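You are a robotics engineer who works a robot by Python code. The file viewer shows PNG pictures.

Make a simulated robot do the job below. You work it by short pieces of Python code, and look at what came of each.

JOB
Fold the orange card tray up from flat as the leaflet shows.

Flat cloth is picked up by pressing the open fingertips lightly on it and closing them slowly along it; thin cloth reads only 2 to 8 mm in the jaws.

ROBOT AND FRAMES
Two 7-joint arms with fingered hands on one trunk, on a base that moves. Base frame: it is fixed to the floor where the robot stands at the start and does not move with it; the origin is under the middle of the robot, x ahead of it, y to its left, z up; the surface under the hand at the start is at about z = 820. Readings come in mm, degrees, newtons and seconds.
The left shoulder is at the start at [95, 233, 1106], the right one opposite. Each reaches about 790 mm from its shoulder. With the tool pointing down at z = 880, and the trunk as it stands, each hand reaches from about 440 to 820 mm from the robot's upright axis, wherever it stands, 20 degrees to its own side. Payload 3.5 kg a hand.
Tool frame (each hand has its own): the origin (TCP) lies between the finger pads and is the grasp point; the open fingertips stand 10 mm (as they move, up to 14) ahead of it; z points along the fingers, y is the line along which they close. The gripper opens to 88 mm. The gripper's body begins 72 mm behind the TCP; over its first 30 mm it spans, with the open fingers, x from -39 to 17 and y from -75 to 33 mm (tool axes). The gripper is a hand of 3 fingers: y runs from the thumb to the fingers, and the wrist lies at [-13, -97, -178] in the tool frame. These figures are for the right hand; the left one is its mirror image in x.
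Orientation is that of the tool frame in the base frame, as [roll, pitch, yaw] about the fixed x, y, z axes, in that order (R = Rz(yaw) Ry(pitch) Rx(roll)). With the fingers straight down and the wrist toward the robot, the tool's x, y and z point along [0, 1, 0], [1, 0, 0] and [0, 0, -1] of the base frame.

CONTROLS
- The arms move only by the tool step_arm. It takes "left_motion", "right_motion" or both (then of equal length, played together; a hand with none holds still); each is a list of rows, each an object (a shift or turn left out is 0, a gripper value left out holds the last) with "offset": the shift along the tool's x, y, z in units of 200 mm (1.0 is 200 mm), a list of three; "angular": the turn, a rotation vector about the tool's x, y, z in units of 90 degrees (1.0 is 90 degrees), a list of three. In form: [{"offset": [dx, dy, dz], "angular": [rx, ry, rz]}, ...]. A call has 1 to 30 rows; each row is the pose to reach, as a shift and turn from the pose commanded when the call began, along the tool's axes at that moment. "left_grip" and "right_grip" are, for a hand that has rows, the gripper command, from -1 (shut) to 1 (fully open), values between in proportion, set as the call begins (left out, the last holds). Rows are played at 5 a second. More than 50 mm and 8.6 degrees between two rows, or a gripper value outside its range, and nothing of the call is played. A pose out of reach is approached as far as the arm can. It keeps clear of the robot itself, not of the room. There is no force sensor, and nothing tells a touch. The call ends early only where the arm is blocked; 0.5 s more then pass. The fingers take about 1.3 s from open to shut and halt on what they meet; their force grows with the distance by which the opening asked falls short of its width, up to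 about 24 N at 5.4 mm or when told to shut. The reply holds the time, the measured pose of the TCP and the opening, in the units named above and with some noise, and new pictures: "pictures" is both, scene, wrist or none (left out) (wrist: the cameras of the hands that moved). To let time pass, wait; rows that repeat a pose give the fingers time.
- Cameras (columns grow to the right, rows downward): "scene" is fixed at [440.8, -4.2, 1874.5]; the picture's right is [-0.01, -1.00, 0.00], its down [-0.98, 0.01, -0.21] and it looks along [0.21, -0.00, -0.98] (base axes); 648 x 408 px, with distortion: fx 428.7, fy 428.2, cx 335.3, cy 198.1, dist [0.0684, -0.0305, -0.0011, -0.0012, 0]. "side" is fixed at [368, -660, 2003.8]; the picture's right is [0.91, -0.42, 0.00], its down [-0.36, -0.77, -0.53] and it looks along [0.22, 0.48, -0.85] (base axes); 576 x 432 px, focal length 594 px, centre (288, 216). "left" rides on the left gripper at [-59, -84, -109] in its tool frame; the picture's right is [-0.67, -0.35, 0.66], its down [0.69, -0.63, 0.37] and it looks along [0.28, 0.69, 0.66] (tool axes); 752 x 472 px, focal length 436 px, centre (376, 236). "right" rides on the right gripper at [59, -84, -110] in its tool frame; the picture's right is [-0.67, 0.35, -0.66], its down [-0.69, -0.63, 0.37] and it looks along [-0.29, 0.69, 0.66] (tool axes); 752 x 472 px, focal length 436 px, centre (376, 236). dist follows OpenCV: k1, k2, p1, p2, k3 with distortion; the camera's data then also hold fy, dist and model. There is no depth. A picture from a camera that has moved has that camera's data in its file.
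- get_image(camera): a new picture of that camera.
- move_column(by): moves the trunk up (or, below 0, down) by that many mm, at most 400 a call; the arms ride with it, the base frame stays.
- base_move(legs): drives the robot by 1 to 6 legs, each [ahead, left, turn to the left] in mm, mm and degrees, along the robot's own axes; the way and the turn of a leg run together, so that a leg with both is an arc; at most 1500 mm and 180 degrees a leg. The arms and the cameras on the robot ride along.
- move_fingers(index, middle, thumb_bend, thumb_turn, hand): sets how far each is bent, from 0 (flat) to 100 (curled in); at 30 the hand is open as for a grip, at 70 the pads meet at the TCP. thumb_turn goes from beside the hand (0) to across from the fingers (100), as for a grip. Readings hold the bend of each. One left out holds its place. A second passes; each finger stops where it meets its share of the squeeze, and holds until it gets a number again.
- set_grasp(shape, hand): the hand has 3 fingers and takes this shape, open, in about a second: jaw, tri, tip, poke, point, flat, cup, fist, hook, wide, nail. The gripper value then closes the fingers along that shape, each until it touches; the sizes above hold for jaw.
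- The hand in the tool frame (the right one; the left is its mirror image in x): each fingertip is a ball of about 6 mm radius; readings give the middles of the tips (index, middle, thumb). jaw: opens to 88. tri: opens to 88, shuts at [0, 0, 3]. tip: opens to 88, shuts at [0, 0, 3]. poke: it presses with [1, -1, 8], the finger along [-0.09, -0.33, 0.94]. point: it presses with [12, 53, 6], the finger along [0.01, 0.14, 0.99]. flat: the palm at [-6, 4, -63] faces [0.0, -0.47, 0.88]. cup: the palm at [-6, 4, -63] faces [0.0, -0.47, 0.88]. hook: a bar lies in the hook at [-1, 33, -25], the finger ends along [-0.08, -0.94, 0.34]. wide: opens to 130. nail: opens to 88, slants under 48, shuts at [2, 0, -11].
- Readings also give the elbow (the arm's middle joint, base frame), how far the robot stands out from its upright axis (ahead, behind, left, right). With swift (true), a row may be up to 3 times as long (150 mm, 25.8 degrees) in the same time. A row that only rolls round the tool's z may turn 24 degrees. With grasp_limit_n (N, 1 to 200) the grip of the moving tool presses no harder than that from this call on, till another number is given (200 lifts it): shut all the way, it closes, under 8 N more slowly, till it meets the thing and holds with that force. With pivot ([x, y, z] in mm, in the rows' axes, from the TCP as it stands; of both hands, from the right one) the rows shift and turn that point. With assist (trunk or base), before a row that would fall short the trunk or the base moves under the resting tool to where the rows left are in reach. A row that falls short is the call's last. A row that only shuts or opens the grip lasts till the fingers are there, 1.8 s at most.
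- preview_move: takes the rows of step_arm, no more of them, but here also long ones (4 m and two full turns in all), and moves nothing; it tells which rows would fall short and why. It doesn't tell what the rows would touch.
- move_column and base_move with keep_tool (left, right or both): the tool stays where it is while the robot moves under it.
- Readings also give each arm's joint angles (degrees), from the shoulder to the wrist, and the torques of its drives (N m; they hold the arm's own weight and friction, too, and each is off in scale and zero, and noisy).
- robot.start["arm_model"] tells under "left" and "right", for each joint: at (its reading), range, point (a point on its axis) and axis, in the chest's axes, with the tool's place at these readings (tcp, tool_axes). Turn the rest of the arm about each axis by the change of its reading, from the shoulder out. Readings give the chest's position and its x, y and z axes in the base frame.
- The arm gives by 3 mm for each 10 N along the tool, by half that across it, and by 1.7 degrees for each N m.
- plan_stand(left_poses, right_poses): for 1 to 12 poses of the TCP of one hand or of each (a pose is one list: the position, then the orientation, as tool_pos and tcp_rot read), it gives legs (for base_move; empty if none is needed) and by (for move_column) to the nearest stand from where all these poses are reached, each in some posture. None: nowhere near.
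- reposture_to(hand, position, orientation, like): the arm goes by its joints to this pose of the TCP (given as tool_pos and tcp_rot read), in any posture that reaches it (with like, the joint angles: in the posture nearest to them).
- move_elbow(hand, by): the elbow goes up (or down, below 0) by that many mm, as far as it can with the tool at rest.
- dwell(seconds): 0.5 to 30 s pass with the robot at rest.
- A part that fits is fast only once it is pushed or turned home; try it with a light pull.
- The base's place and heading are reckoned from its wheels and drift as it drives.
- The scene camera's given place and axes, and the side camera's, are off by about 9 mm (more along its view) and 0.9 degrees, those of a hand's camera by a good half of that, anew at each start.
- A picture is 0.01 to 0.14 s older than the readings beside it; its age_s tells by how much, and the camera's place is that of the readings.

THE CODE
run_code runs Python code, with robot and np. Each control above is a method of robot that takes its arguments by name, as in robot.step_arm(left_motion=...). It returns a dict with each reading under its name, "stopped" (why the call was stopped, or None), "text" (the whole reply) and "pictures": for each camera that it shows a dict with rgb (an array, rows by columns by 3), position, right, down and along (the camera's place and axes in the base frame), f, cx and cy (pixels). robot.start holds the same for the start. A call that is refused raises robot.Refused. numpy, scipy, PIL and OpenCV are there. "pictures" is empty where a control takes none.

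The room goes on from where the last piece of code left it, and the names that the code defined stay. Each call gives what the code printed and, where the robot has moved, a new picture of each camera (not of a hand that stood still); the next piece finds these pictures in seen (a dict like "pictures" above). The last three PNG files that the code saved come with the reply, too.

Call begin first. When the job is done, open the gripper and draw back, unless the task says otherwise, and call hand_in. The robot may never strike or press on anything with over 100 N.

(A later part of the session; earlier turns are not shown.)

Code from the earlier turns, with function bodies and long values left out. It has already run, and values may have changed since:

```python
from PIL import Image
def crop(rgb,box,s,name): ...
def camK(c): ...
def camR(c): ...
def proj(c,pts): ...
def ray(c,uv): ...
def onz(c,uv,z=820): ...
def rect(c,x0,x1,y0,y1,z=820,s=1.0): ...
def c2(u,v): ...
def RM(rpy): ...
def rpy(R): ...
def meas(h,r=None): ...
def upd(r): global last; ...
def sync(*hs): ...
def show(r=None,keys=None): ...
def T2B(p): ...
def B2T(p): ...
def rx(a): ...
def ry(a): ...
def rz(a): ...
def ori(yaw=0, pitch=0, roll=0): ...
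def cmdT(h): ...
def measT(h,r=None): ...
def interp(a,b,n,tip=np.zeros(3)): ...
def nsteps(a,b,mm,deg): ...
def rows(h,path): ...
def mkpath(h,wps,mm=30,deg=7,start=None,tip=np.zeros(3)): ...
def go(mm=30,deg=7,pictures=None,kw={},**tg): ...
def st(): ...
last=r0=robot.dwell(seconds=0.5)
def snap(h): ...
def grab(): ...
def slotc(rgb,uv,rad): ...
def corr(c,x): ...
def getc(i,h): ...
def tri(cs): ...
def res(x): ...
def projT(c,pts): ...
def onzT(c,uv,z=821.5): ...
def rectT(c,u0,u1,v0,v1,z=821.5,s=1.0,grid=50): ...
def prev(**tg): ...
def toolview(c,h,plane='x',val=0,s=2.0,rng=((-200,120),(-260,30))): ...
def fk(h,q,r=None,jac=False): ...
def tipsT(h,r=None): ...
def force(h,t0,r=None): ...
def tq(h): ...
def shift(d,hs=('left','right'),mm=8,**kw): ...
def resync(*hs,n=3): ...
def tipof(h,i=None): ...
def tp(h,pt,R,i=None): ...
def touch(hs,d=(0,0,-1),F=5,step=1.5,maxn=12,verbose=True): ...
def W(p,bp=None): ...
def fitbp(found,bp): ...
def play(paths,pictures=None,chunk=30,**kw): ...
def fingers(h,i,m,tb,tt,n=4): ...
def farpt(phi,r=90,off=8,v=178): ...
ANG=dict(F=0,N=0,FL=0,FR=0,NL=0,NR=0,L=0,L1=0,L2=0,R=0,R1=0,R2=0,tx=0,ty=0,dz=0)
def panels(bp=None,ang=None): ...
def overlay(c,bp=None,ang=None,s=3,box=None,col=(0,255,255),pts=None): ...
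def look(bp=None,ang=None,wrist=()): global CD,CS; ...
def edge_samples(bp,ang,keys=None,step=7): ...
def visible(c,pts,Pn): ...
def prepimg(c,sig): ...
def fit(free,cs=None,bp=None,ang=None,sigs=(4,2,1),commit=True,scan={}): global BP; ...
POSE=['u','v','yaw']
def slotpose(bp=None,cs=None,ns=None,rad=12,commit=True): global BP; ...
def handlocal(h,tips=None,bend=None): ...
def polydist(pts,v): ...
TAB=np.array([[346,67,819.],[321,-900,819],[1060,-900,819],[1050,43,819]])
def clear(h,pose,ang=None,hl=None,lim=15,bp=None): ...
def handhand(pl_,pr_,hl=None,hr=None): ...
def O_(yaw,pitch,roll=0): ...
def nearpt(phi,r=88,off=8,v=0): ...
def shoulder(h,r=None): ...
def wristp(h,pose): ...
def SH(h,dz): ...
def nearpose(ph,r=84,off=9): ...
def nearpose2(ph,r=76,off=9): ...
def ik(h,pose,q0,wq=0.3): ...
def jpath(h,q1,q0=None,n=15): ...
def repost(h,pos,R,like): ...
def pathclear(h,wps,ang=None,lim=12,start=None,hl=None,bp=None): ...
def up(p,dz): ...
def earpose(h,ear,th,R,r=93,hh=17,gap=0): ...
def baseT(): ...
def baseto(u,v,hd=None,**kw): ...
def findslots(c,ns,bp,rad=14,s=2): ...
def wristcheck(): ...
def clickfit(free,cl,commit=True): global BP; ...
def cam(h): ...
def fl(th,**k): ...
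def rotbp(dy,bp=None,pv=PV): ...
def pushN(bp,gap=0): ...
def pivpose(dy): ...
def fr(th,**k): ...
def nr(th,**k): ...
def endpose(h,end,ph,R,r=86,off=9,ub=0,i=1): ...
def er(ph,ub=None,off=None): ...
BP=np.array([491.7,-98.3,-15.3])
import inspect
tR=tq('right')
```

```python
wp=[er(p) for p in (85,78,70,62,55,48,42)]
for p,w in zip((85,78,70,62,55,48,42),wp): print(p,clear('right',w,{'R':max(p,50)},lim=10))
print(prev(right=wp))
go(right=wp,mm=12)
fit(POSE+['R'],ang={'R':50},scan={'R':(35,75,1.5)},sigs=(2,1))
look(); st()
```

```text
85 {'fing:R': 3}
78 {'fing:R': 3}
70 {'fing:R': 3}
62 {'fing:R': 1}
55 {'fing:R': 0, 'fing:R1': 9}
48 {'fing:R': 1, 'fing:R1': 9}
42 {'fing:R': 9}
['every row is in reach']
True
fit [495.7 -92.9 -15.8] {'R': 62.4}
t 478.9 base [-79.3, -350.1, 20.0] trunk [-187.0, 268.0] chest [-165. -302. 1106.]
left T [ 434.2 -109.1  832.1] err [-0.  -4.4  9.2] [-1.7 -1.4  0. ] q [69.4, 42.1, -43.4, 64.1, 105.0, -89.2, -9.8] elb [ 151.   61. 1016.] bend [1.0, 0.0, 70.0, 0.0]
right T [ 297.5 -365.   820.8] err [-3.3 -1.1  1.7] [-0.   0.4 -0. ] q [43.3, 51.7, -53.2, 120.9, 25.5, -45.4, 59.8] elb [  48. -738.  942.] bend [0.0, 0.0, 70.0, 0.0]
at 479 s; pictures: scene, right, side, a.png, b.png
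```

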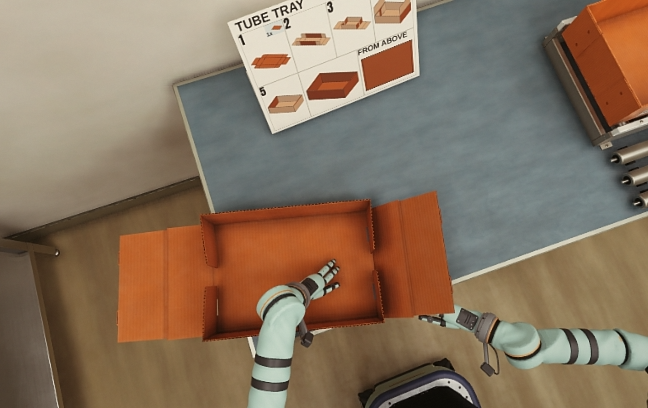

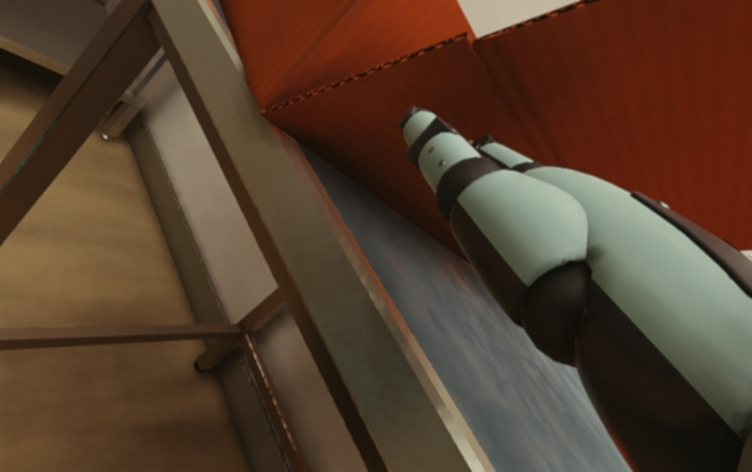

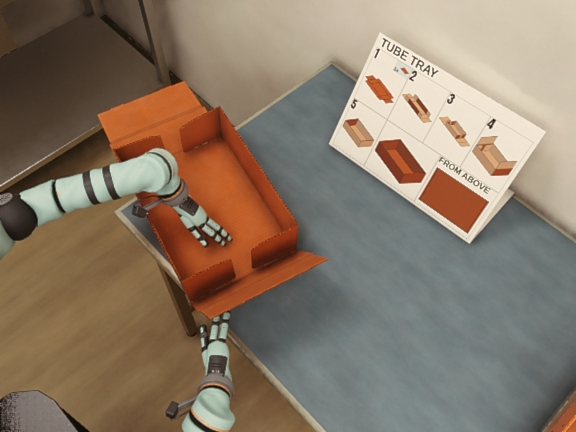

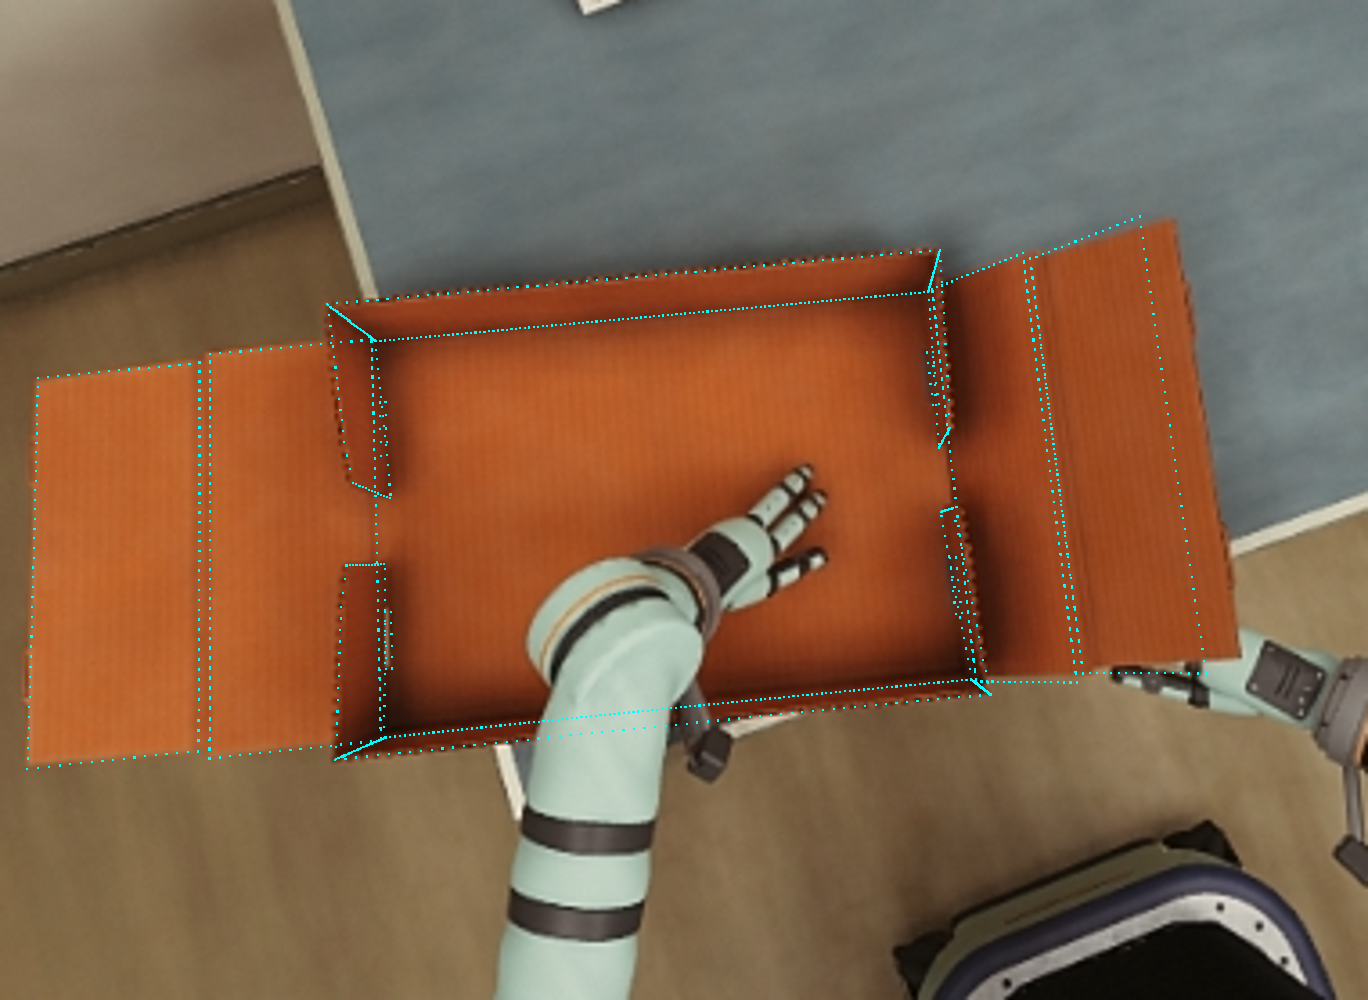

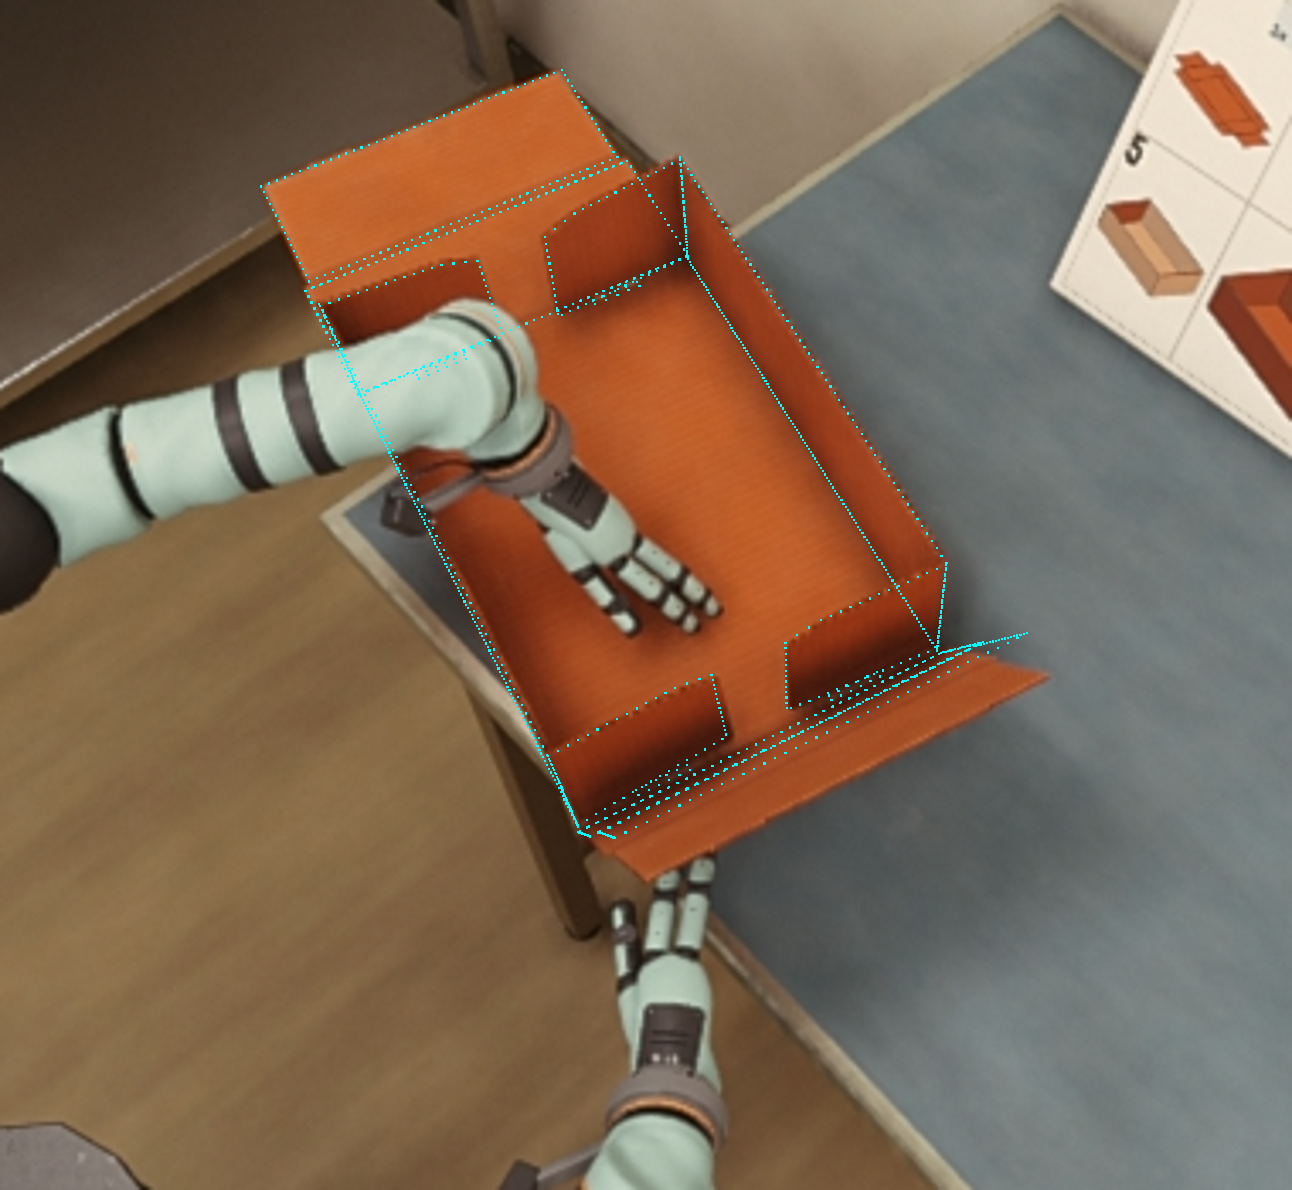

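```python
fit(['R'],ang={'R':55,'R2':0},sigs=(1.5,1))
print([l for l in last['text'].split('\n') if l.startswith('stands')])
print(TAB)
p0=cmdT('right')
w1=(p0[0]+rz(BP[2])@np.array([-70,-50,0]),p0[1])
w2=(w1[0]+[0,-20,110],O_(45,10))
w3=(np.array([330,-440,1060.]),O_(40,-10))
print(pathclear('right',[w1,w2,w3],lim=25))
for w in (w1,w2,w3): print(w[0].round(0), np.linalg.norm(wristp('right',w)-shoulder('right')).round(0))
print(prev(right=[w1,w2,w3]))
```

```text
fit [495.7 -92.9 -15.8] {'R': 55.0}
['stands out: [685.0, 254.0, 440.0, 506.0]']
[[ 346.   67.  819.]
 [ 321. -900.  819.]
 [1060. -900.  819.]
 [1050.   43.  819.]]
{'fing:R': 22, 'fing:R2': -4, 'prox:R2': 13, 'thumb:R2': 10}
[ 220. -393.  819.] 295.0
[ 220. -413.  929.] 251.0
[ 330. -440. 1060.] 430.0
['every row is in reach']
True
at 479 s; pictures: scene, side
```

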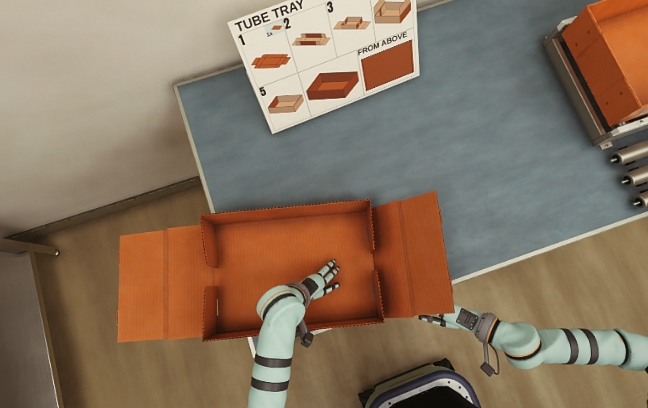

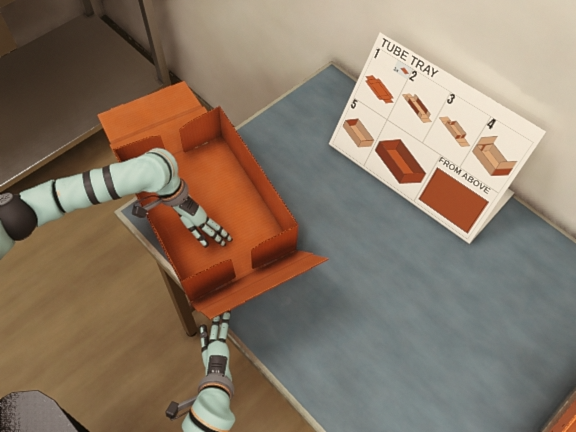

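```python
w1=(p0[0]+rz(BP[2])@np.array([-10,-60,25]),p0[1])
w2=(p0[0]+rz(BP[2])@np.array([0,-125,90]),O_(55,15))
w3=(p0[0]+rz(BP[2])@np.array([20,-125,250]),O_(45,-5))
print(pathclear('right',[w1,w2,w3],lim=25))
for w in (w1,w2,w3): print(w[0].round(0), np.linalg.norm(wristp('right',w)-shoulder('right')).round(0))
if prev(right=[w1,w2,w3]):
    go(right=[w1,w2,w3],mm=22)
    shift([0,0,8],['left'],mm=2); shift([0,0,12],['left'],mm=4)
    l1=up(cmdT('left'),230)
    print(pathclear('left',[l1],lim=25))
    if prev(left=l1): go(left=l1,mm=25)
st()
fit(POSE+['R'],sigs=(2,1)); look()
```

```text
{'fing:R': 22}
[ 275. -419.  844.] 325.0
[ 267. -484.  909.] 304.0
[ 286. -490. 1069.] 375.0
['every row is in reach']
{'fing:floor': 23}
['every row is in reach']
t 487.8 base [-79.3, -350.1, 20.0] trunk [-187.0, 268.0] chest [-162. -302. 1107.]
left T [ 426.6 -103.7 1079.8] err [-7.6  1.   6.9] [-1.1 -1.  -0.3] q [96.1, 49.8, -45.1, 60.1, 132.1, -118.4, 9.8] elb [ 171.   54. 1156.] bend [1.0, 1.0, 70.0, 0.0]
right T [ 283.3 -492.2 1072.2] err [-2.6 -2.6  3.1] [-0.1  0.4  0.3] q [95.2, 80.7, -56.3, 118.1, 119.7, -89.0, 59.7] elb [  60. -774. 1194.] bend [0.0, 0.0, 70.0, 0.0]
fit [496.1 -93.6 -15.6] {'R': 55.0}
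at 488 s; pictures: scene, right, left, side, a.png, b.png
```

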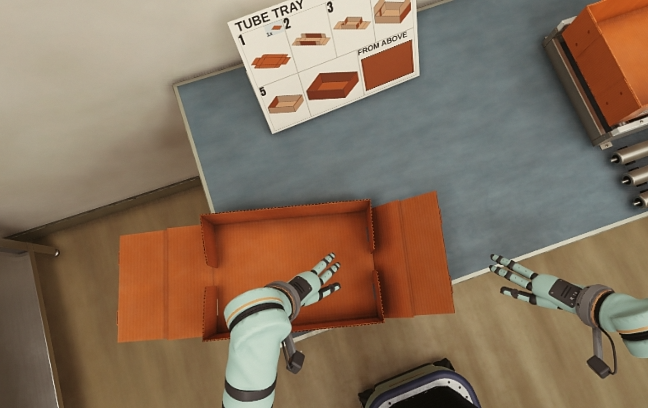

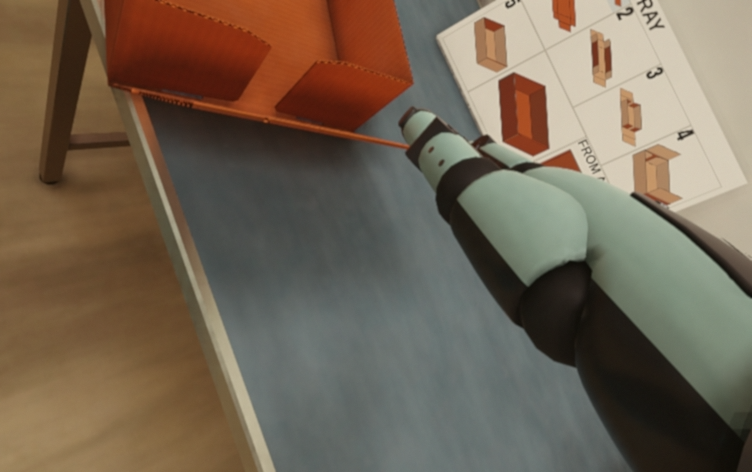

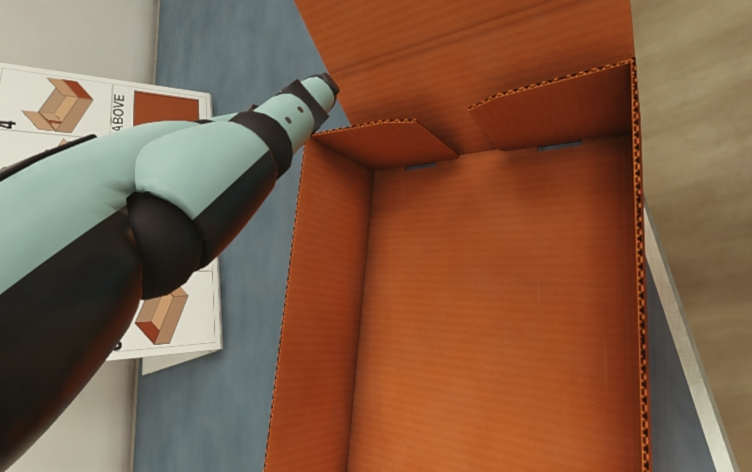

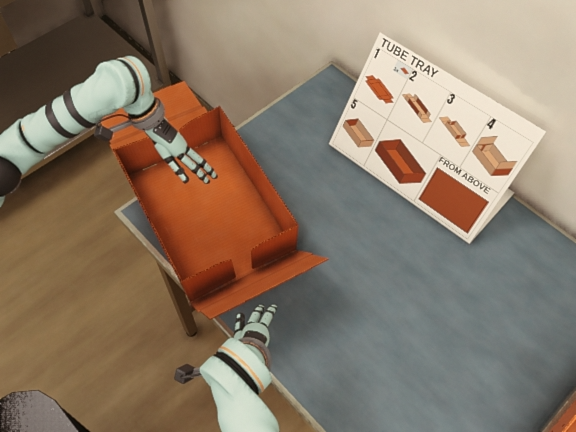

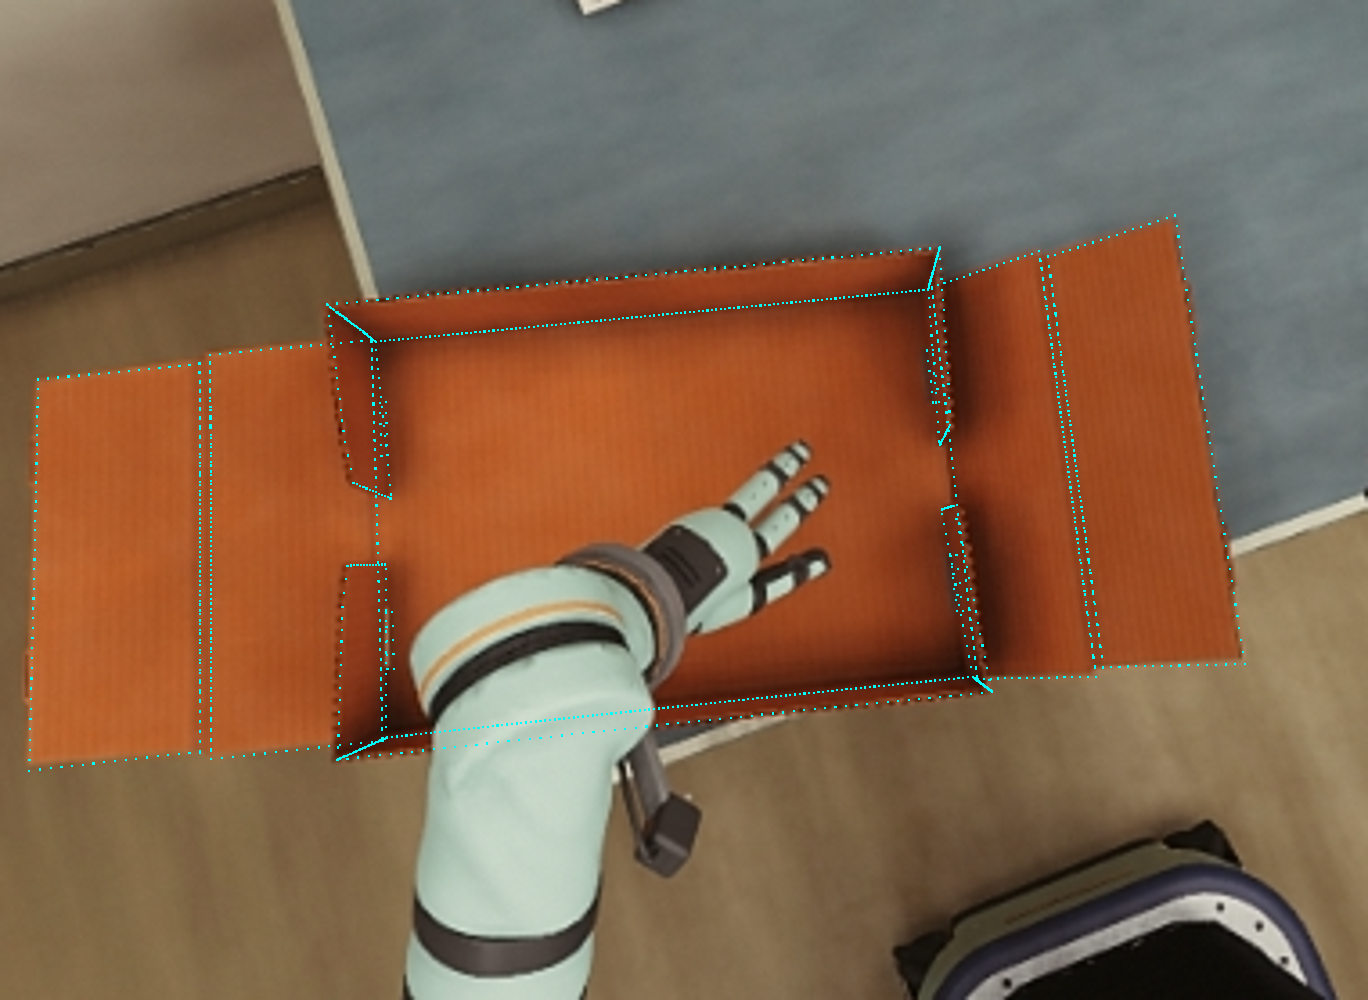

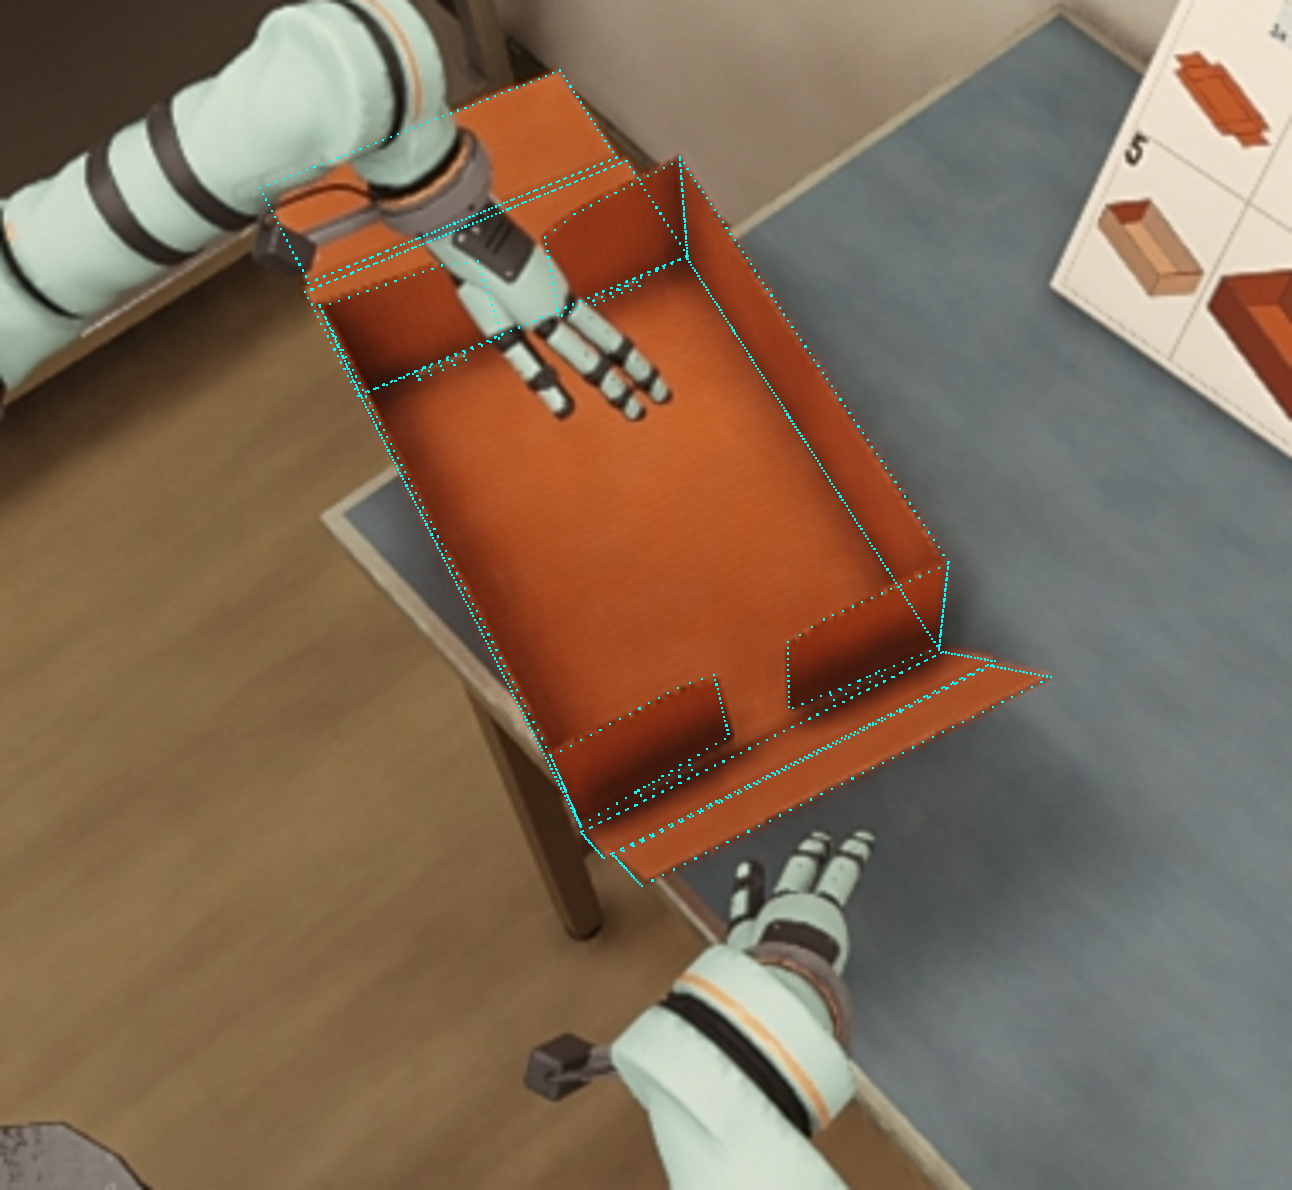

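```python
resync('left','right',n=2)
baseto(-150,240,hd=-20.5)
baseto(-10,235)
resync('left','right',n=2)
st()
print(shoulder('left').round(),shoulder('right').round())
look(wrist=('left','right'))
```

```text
base None [-146.9  237.6  -20.3]
base None [ -6.1 232.4 -20.1]
t 496.2 base [-87.3, 215.5, 0.4] trunk [-187.0, 268.0] chest [  24.  221. 1107.]
left T [ 646.   206.8 1078.8] err [-0.1  0.1  0. ] [-0. -0. -0.] q [96.1, 49.8, -45.1, 60.1, 132.0, -118.4, 9.8] elb [ 456.  441. 1157.] bend [1.0, 1.0, 70.0, 0.0]
right T [ 378.5 -109.9 1071.7] err [-0.2  0.   0.1] [ 0. -0.  0.] q [95.2, 80.7, -56.3, 118.1, 119.7, -89.0, 59.8] elb [  74. -300. 1192.] bend [0.0, 0.0, 70.0, 0.0]
[ 142.  426. 1119.] [ -21.  -11. 1119.]
at 496 s; pictures: scene, right, left, side, a.png, b.png, c.png
```

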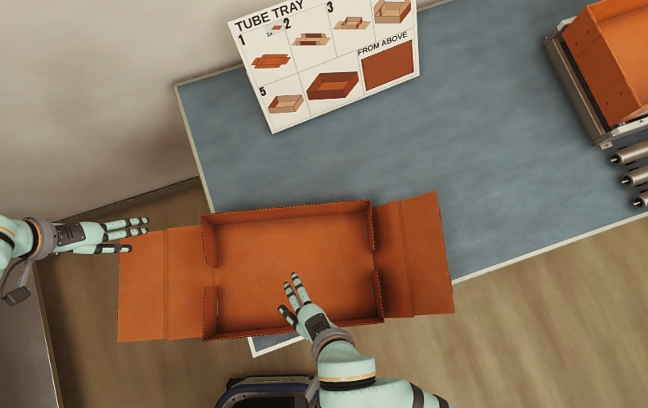

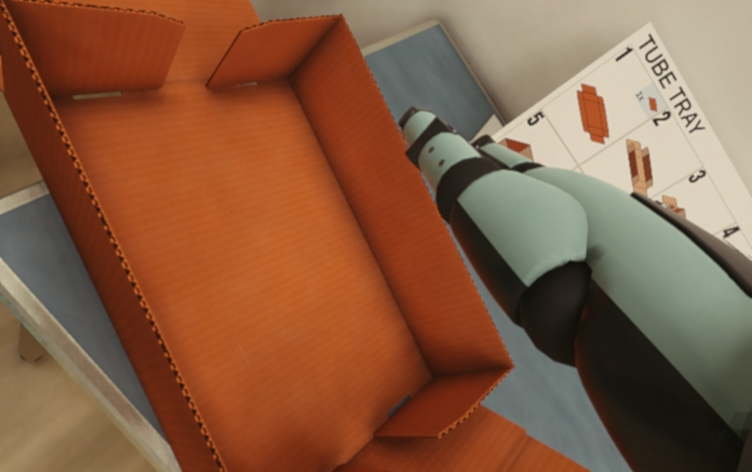

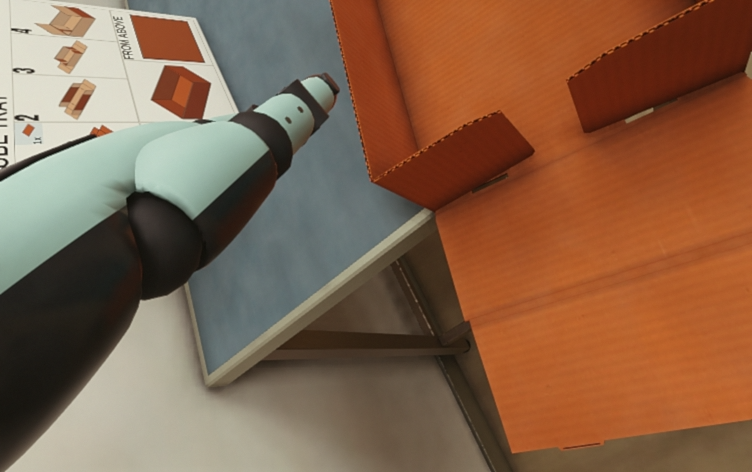

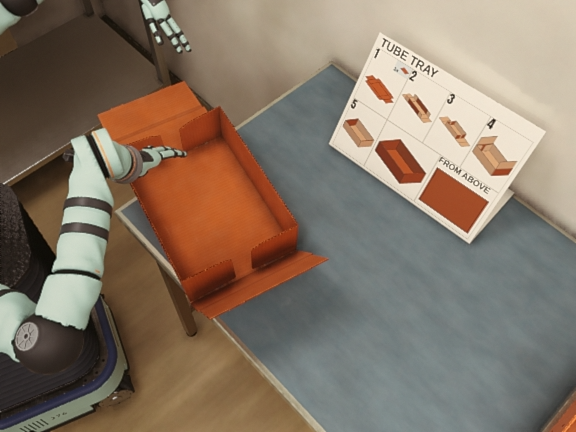

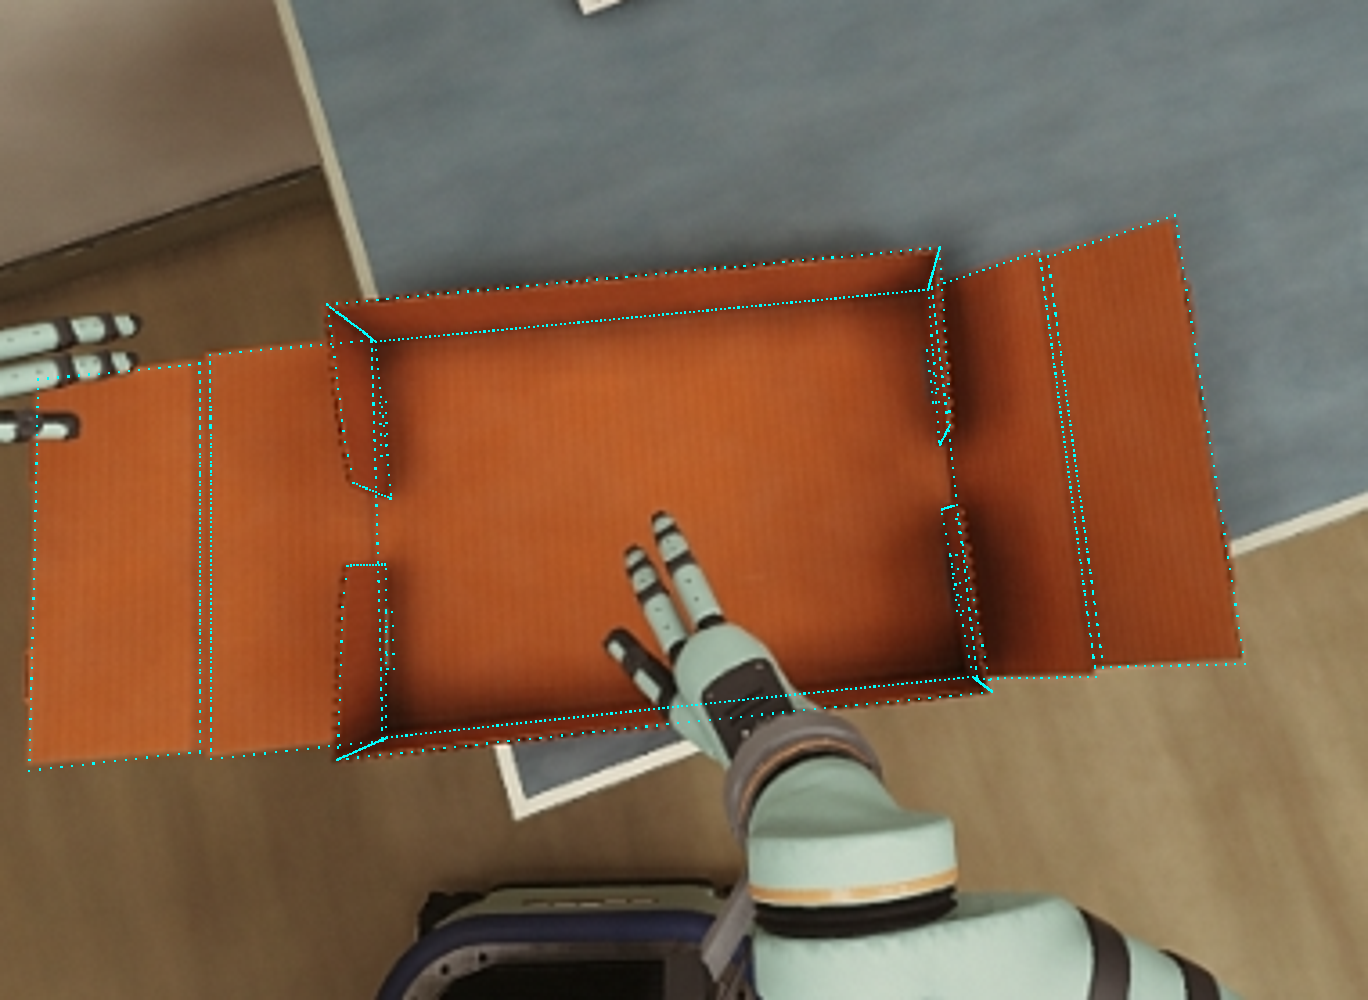

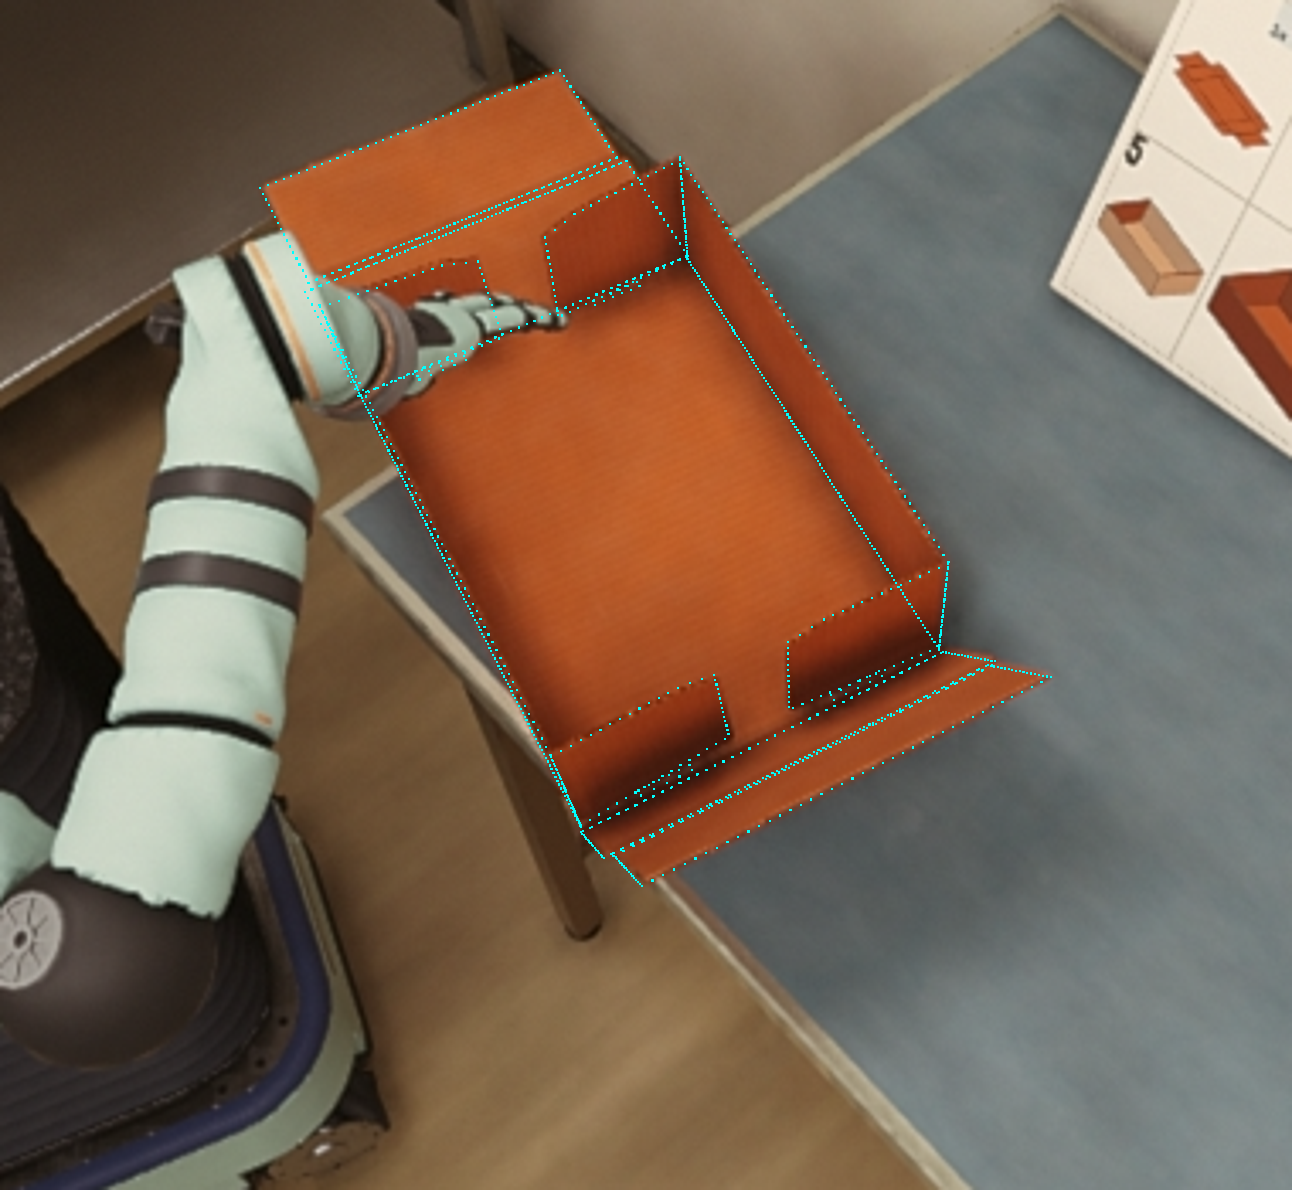

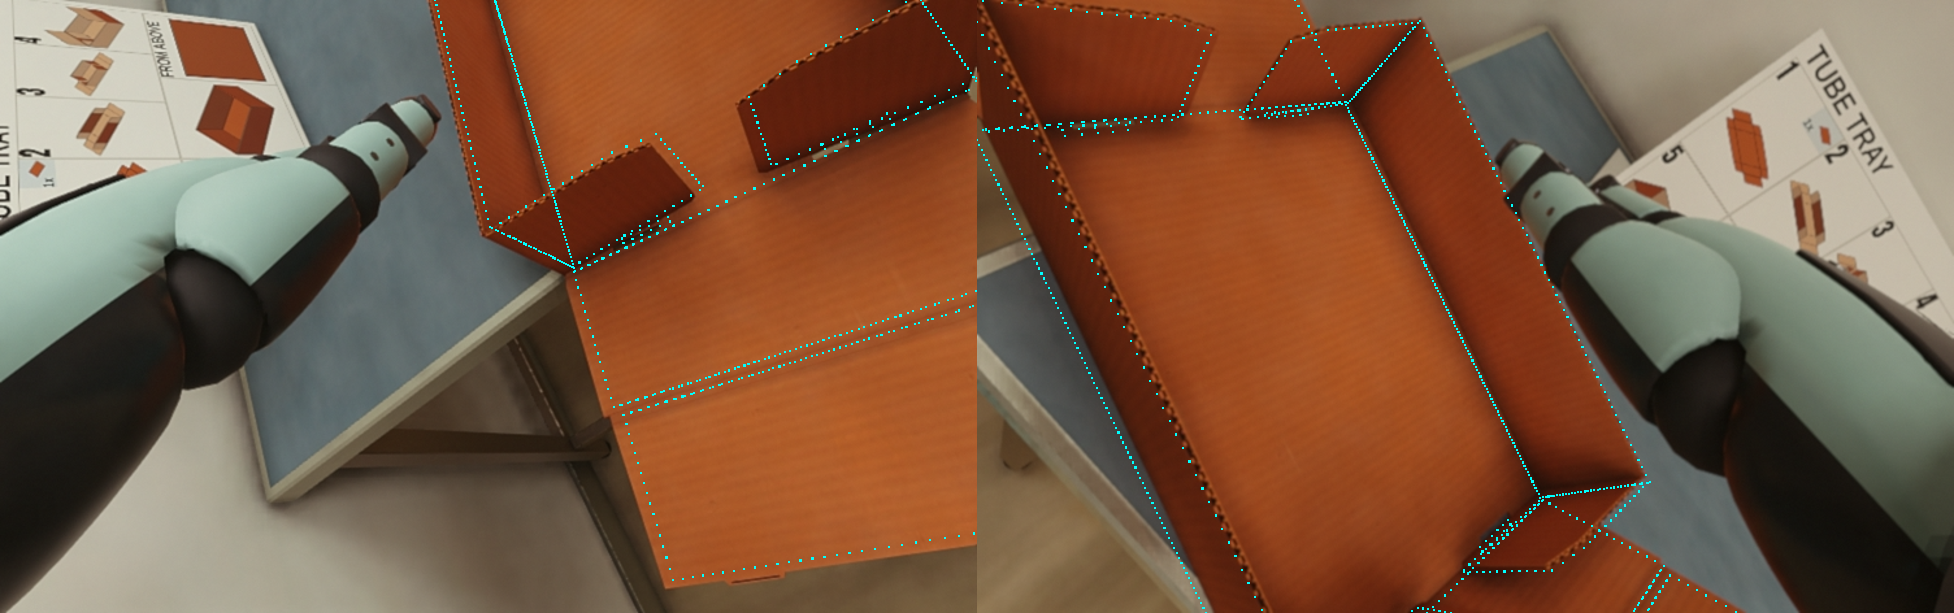

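```python
cl,cr=cam('left'),cam('right')
b1,_=fit(POSE,cs=[cl],sigs=(5,3,1.5),commit=False)
b2,_=fit(POSE,cs=[cr],sigs=(5,3,1.5),commit=False)
b3,_=fit(POSE,cs=[cl,cr],sigs=(5,3,1.5),commit=False)
b0,_=fit(POSE,sigs=(1.5,1),commit=False)
def el(ph,ub=None,off=None):
    return endpose('left','L',ph,O_(-np.interp(ph,[0,30,70],[40,48,75]),np.interp(ph,[0,30,90],[34,30,15])),r=np.interp(ph,[0,40,90],[88,84,80]),off=np.interp(ph,[0,40],[14,9]) if off is None else off,ub=np.interp(ph,[0,25,60],[-108,-100,-30]) if ub is None else ub)
hold=tp('right',W([12,45,7]),O_(50,-15),1)
print(clear('right',hold,lim=30), np.linalg.norm(wristp('right',hold)-shoulder('right')))
print(prev(right=[up(hold,200),hold]))
for w in [up(el(0,ub=-165,off=-40),40),el(0,ub=-160,off=24),el(0,off=24),el(0),el(30),el(60),el(90)]:
    print(w[0].round(), np.linalg.norm(wristp('left',w)-shoulder('left')).round(), wristp('left',w).round())
print(prev(left=[up(el(0,ub=-165,off=-40),100),up(el(0,ub=-165,off=-40),40),el(0,ub=-160,off=24),el(0,off=24),el(0),el(30),el(60),el(90)]))
im=Image.fromarray(cl['rgb']).crop((490,400,660,472)).resize((1190,504),Image.BICUBIC); im.save('c.png')
```

```text
fit [502.9 -89.3 -16.2] {}
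fit [500.7 -90.9 -16.2] {}
fit [501.2 -88.7 -16.6] {}
fit [495.9 -93.1 -15.7] {}
{'fing:floor': 1, 'cam:N': 23, 'fing:table': 4} 454.55970302102014
['every row is in reach']
True
[369. 269. 838.] 232.0 [278. 425. 931.]
[374. 268. 734.] 324.0 [283. 424. 827.]
[424. 254. 734.] 349.0 [333. 410. 827.]
[424. 254. 744.] 341.0 [333. 410. 837.]
[444. 250. 796.] 321.0 [379. 410. 902.]
[515. 222. 839.] 402.0 [511. 380. 966.]
[513. 191. 863.] 412.0 [ 528.  330. 1009.]
['left hand would fall short: row 1, 2, 3 (row 1: joint 4 at its end (1 is at the shoulder); short by 92.0 mm and 15.0 degrees; another posture of the arm reaches the last pose; with assist the robot looks for a place from which the rows are in reach)']
False
at 496 s; pictures: scene, side, c.png
```

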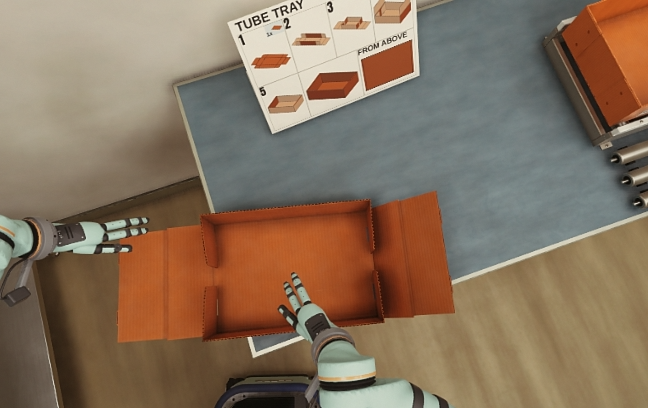

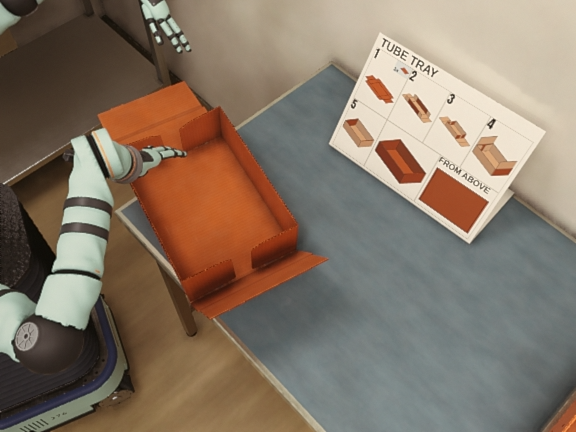

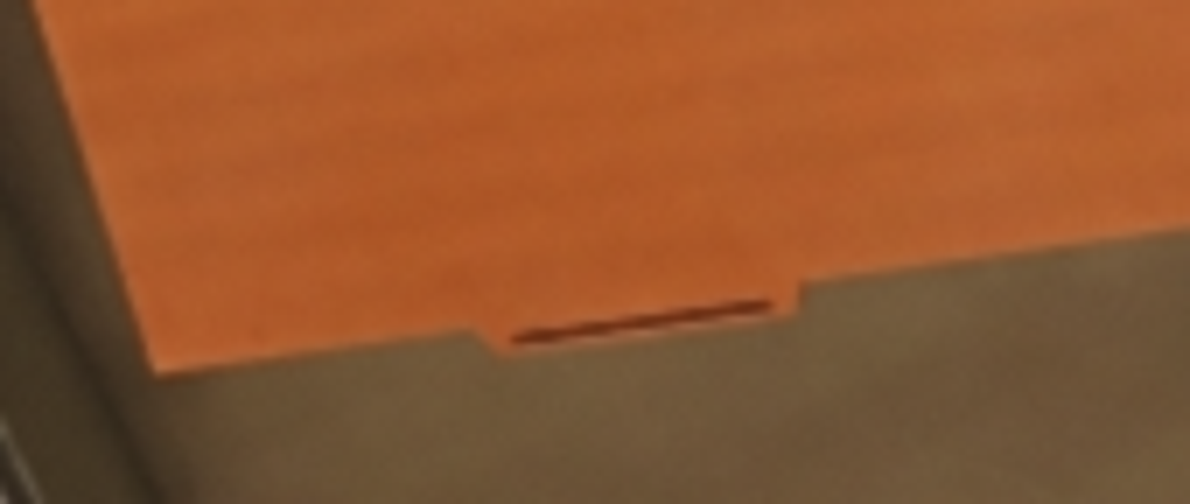

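```python
DRIFT=np.array([1.5,0,0]); BP=BP+np.array([5,3,0])
baseto(-78,255)
resync('left','right',n=2)
b3,_=fit(POSE,cs=[cam('left'),cam('right')],sigs=(4,2,1.5),commit=False)
fit(POSE,sigs=(1.5,1))
hold=tp('right',W([10,45,7]),O_(52,-15),1)
print(np.linalg.norm(wristp('right',hold)-shoulder('right')))
wp=[up(hold,200),up(hold,30),up(hold,4)]
print(pathclear('right',wp,lim=25))
if prev(right=wp):
    go(right=wp[:2]); go(right=wp[2],mm=10)
    t0=touch(['right'],F=8,step=1.5,maxn=12)
st()
print(prev(left=[up(el(0,ub=-165,off=-40),40),el(0,ub=-160,off=24),el(0,off=24),el(0),el(30),el(60),el(90)]))
```

```text
base None [-83.2 255.4 -20.5]
fit [499.5 -88.7 -16.5] {}
fit [500.4 -90.4 -15.8] {}
533.0024124545853
{'fing:floor': 5, 'fing:table': 8}
['every row is in reach']
right 0 F 1.0 e 0.2 [835.3 829.3 863.2] [0.0, 0.0, 70.0, 0.0]
right 1 F 0.9 e 0.3 [833.9 827.9 861.8] [0.0, 0.0, 70.0, 0.0]
right 2 F 1.7 e 2.9 [835.1 829.1 863. ] [0.0, 0.0, 70.0, 0.0]
right 3 F 2.6 e 2.5 [833.8 829.2 861.5] [0.0, 0.0, 70.0, 0.0]
right 4 F 3.0 e 3.0 [832.9 828.3 860.6] [0.0, 0.0, 70.0, 0.0]
right 5 F 6.0 e 3.2 [831.9 826.7 859.4] [0.0, 0.0, 70.0, 0.0]
right 6 F 8.3 e 4.3 [832.2 826.2 859.4] [0.0, 0.0, 70.0, 0.0]
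t 507.2 base [-167.0, 210.1, 0.0] trunk [-187.0, 268.0] chest [ -47.  244. 1108.]
left T [ 575.3  229.6 1078.8] err [ 0.5  0.2 -1.5] [ 0.1  0.  -0.1] q [96.0, 49.7, -45.1, 60.0, 131.9, -118.3, 9.7] elb [ 389.  465. 1158.] bend [1.0, 1.0, 70.0, 0.0]
right T [443.8 -96.1 831.6] err [0.3 0.6 4.8] [ 0.5 -1.1  0.2] q [75.4, 44.5, -58.7, 72.4, 104.5, -79.0, 5.1] elb [ 131. -209. 1041.] bend [0.0, 0.0, 70.0, 0.0]
['every row is in reach']
True
at 507 s; pictures: scene, right, left, side
```

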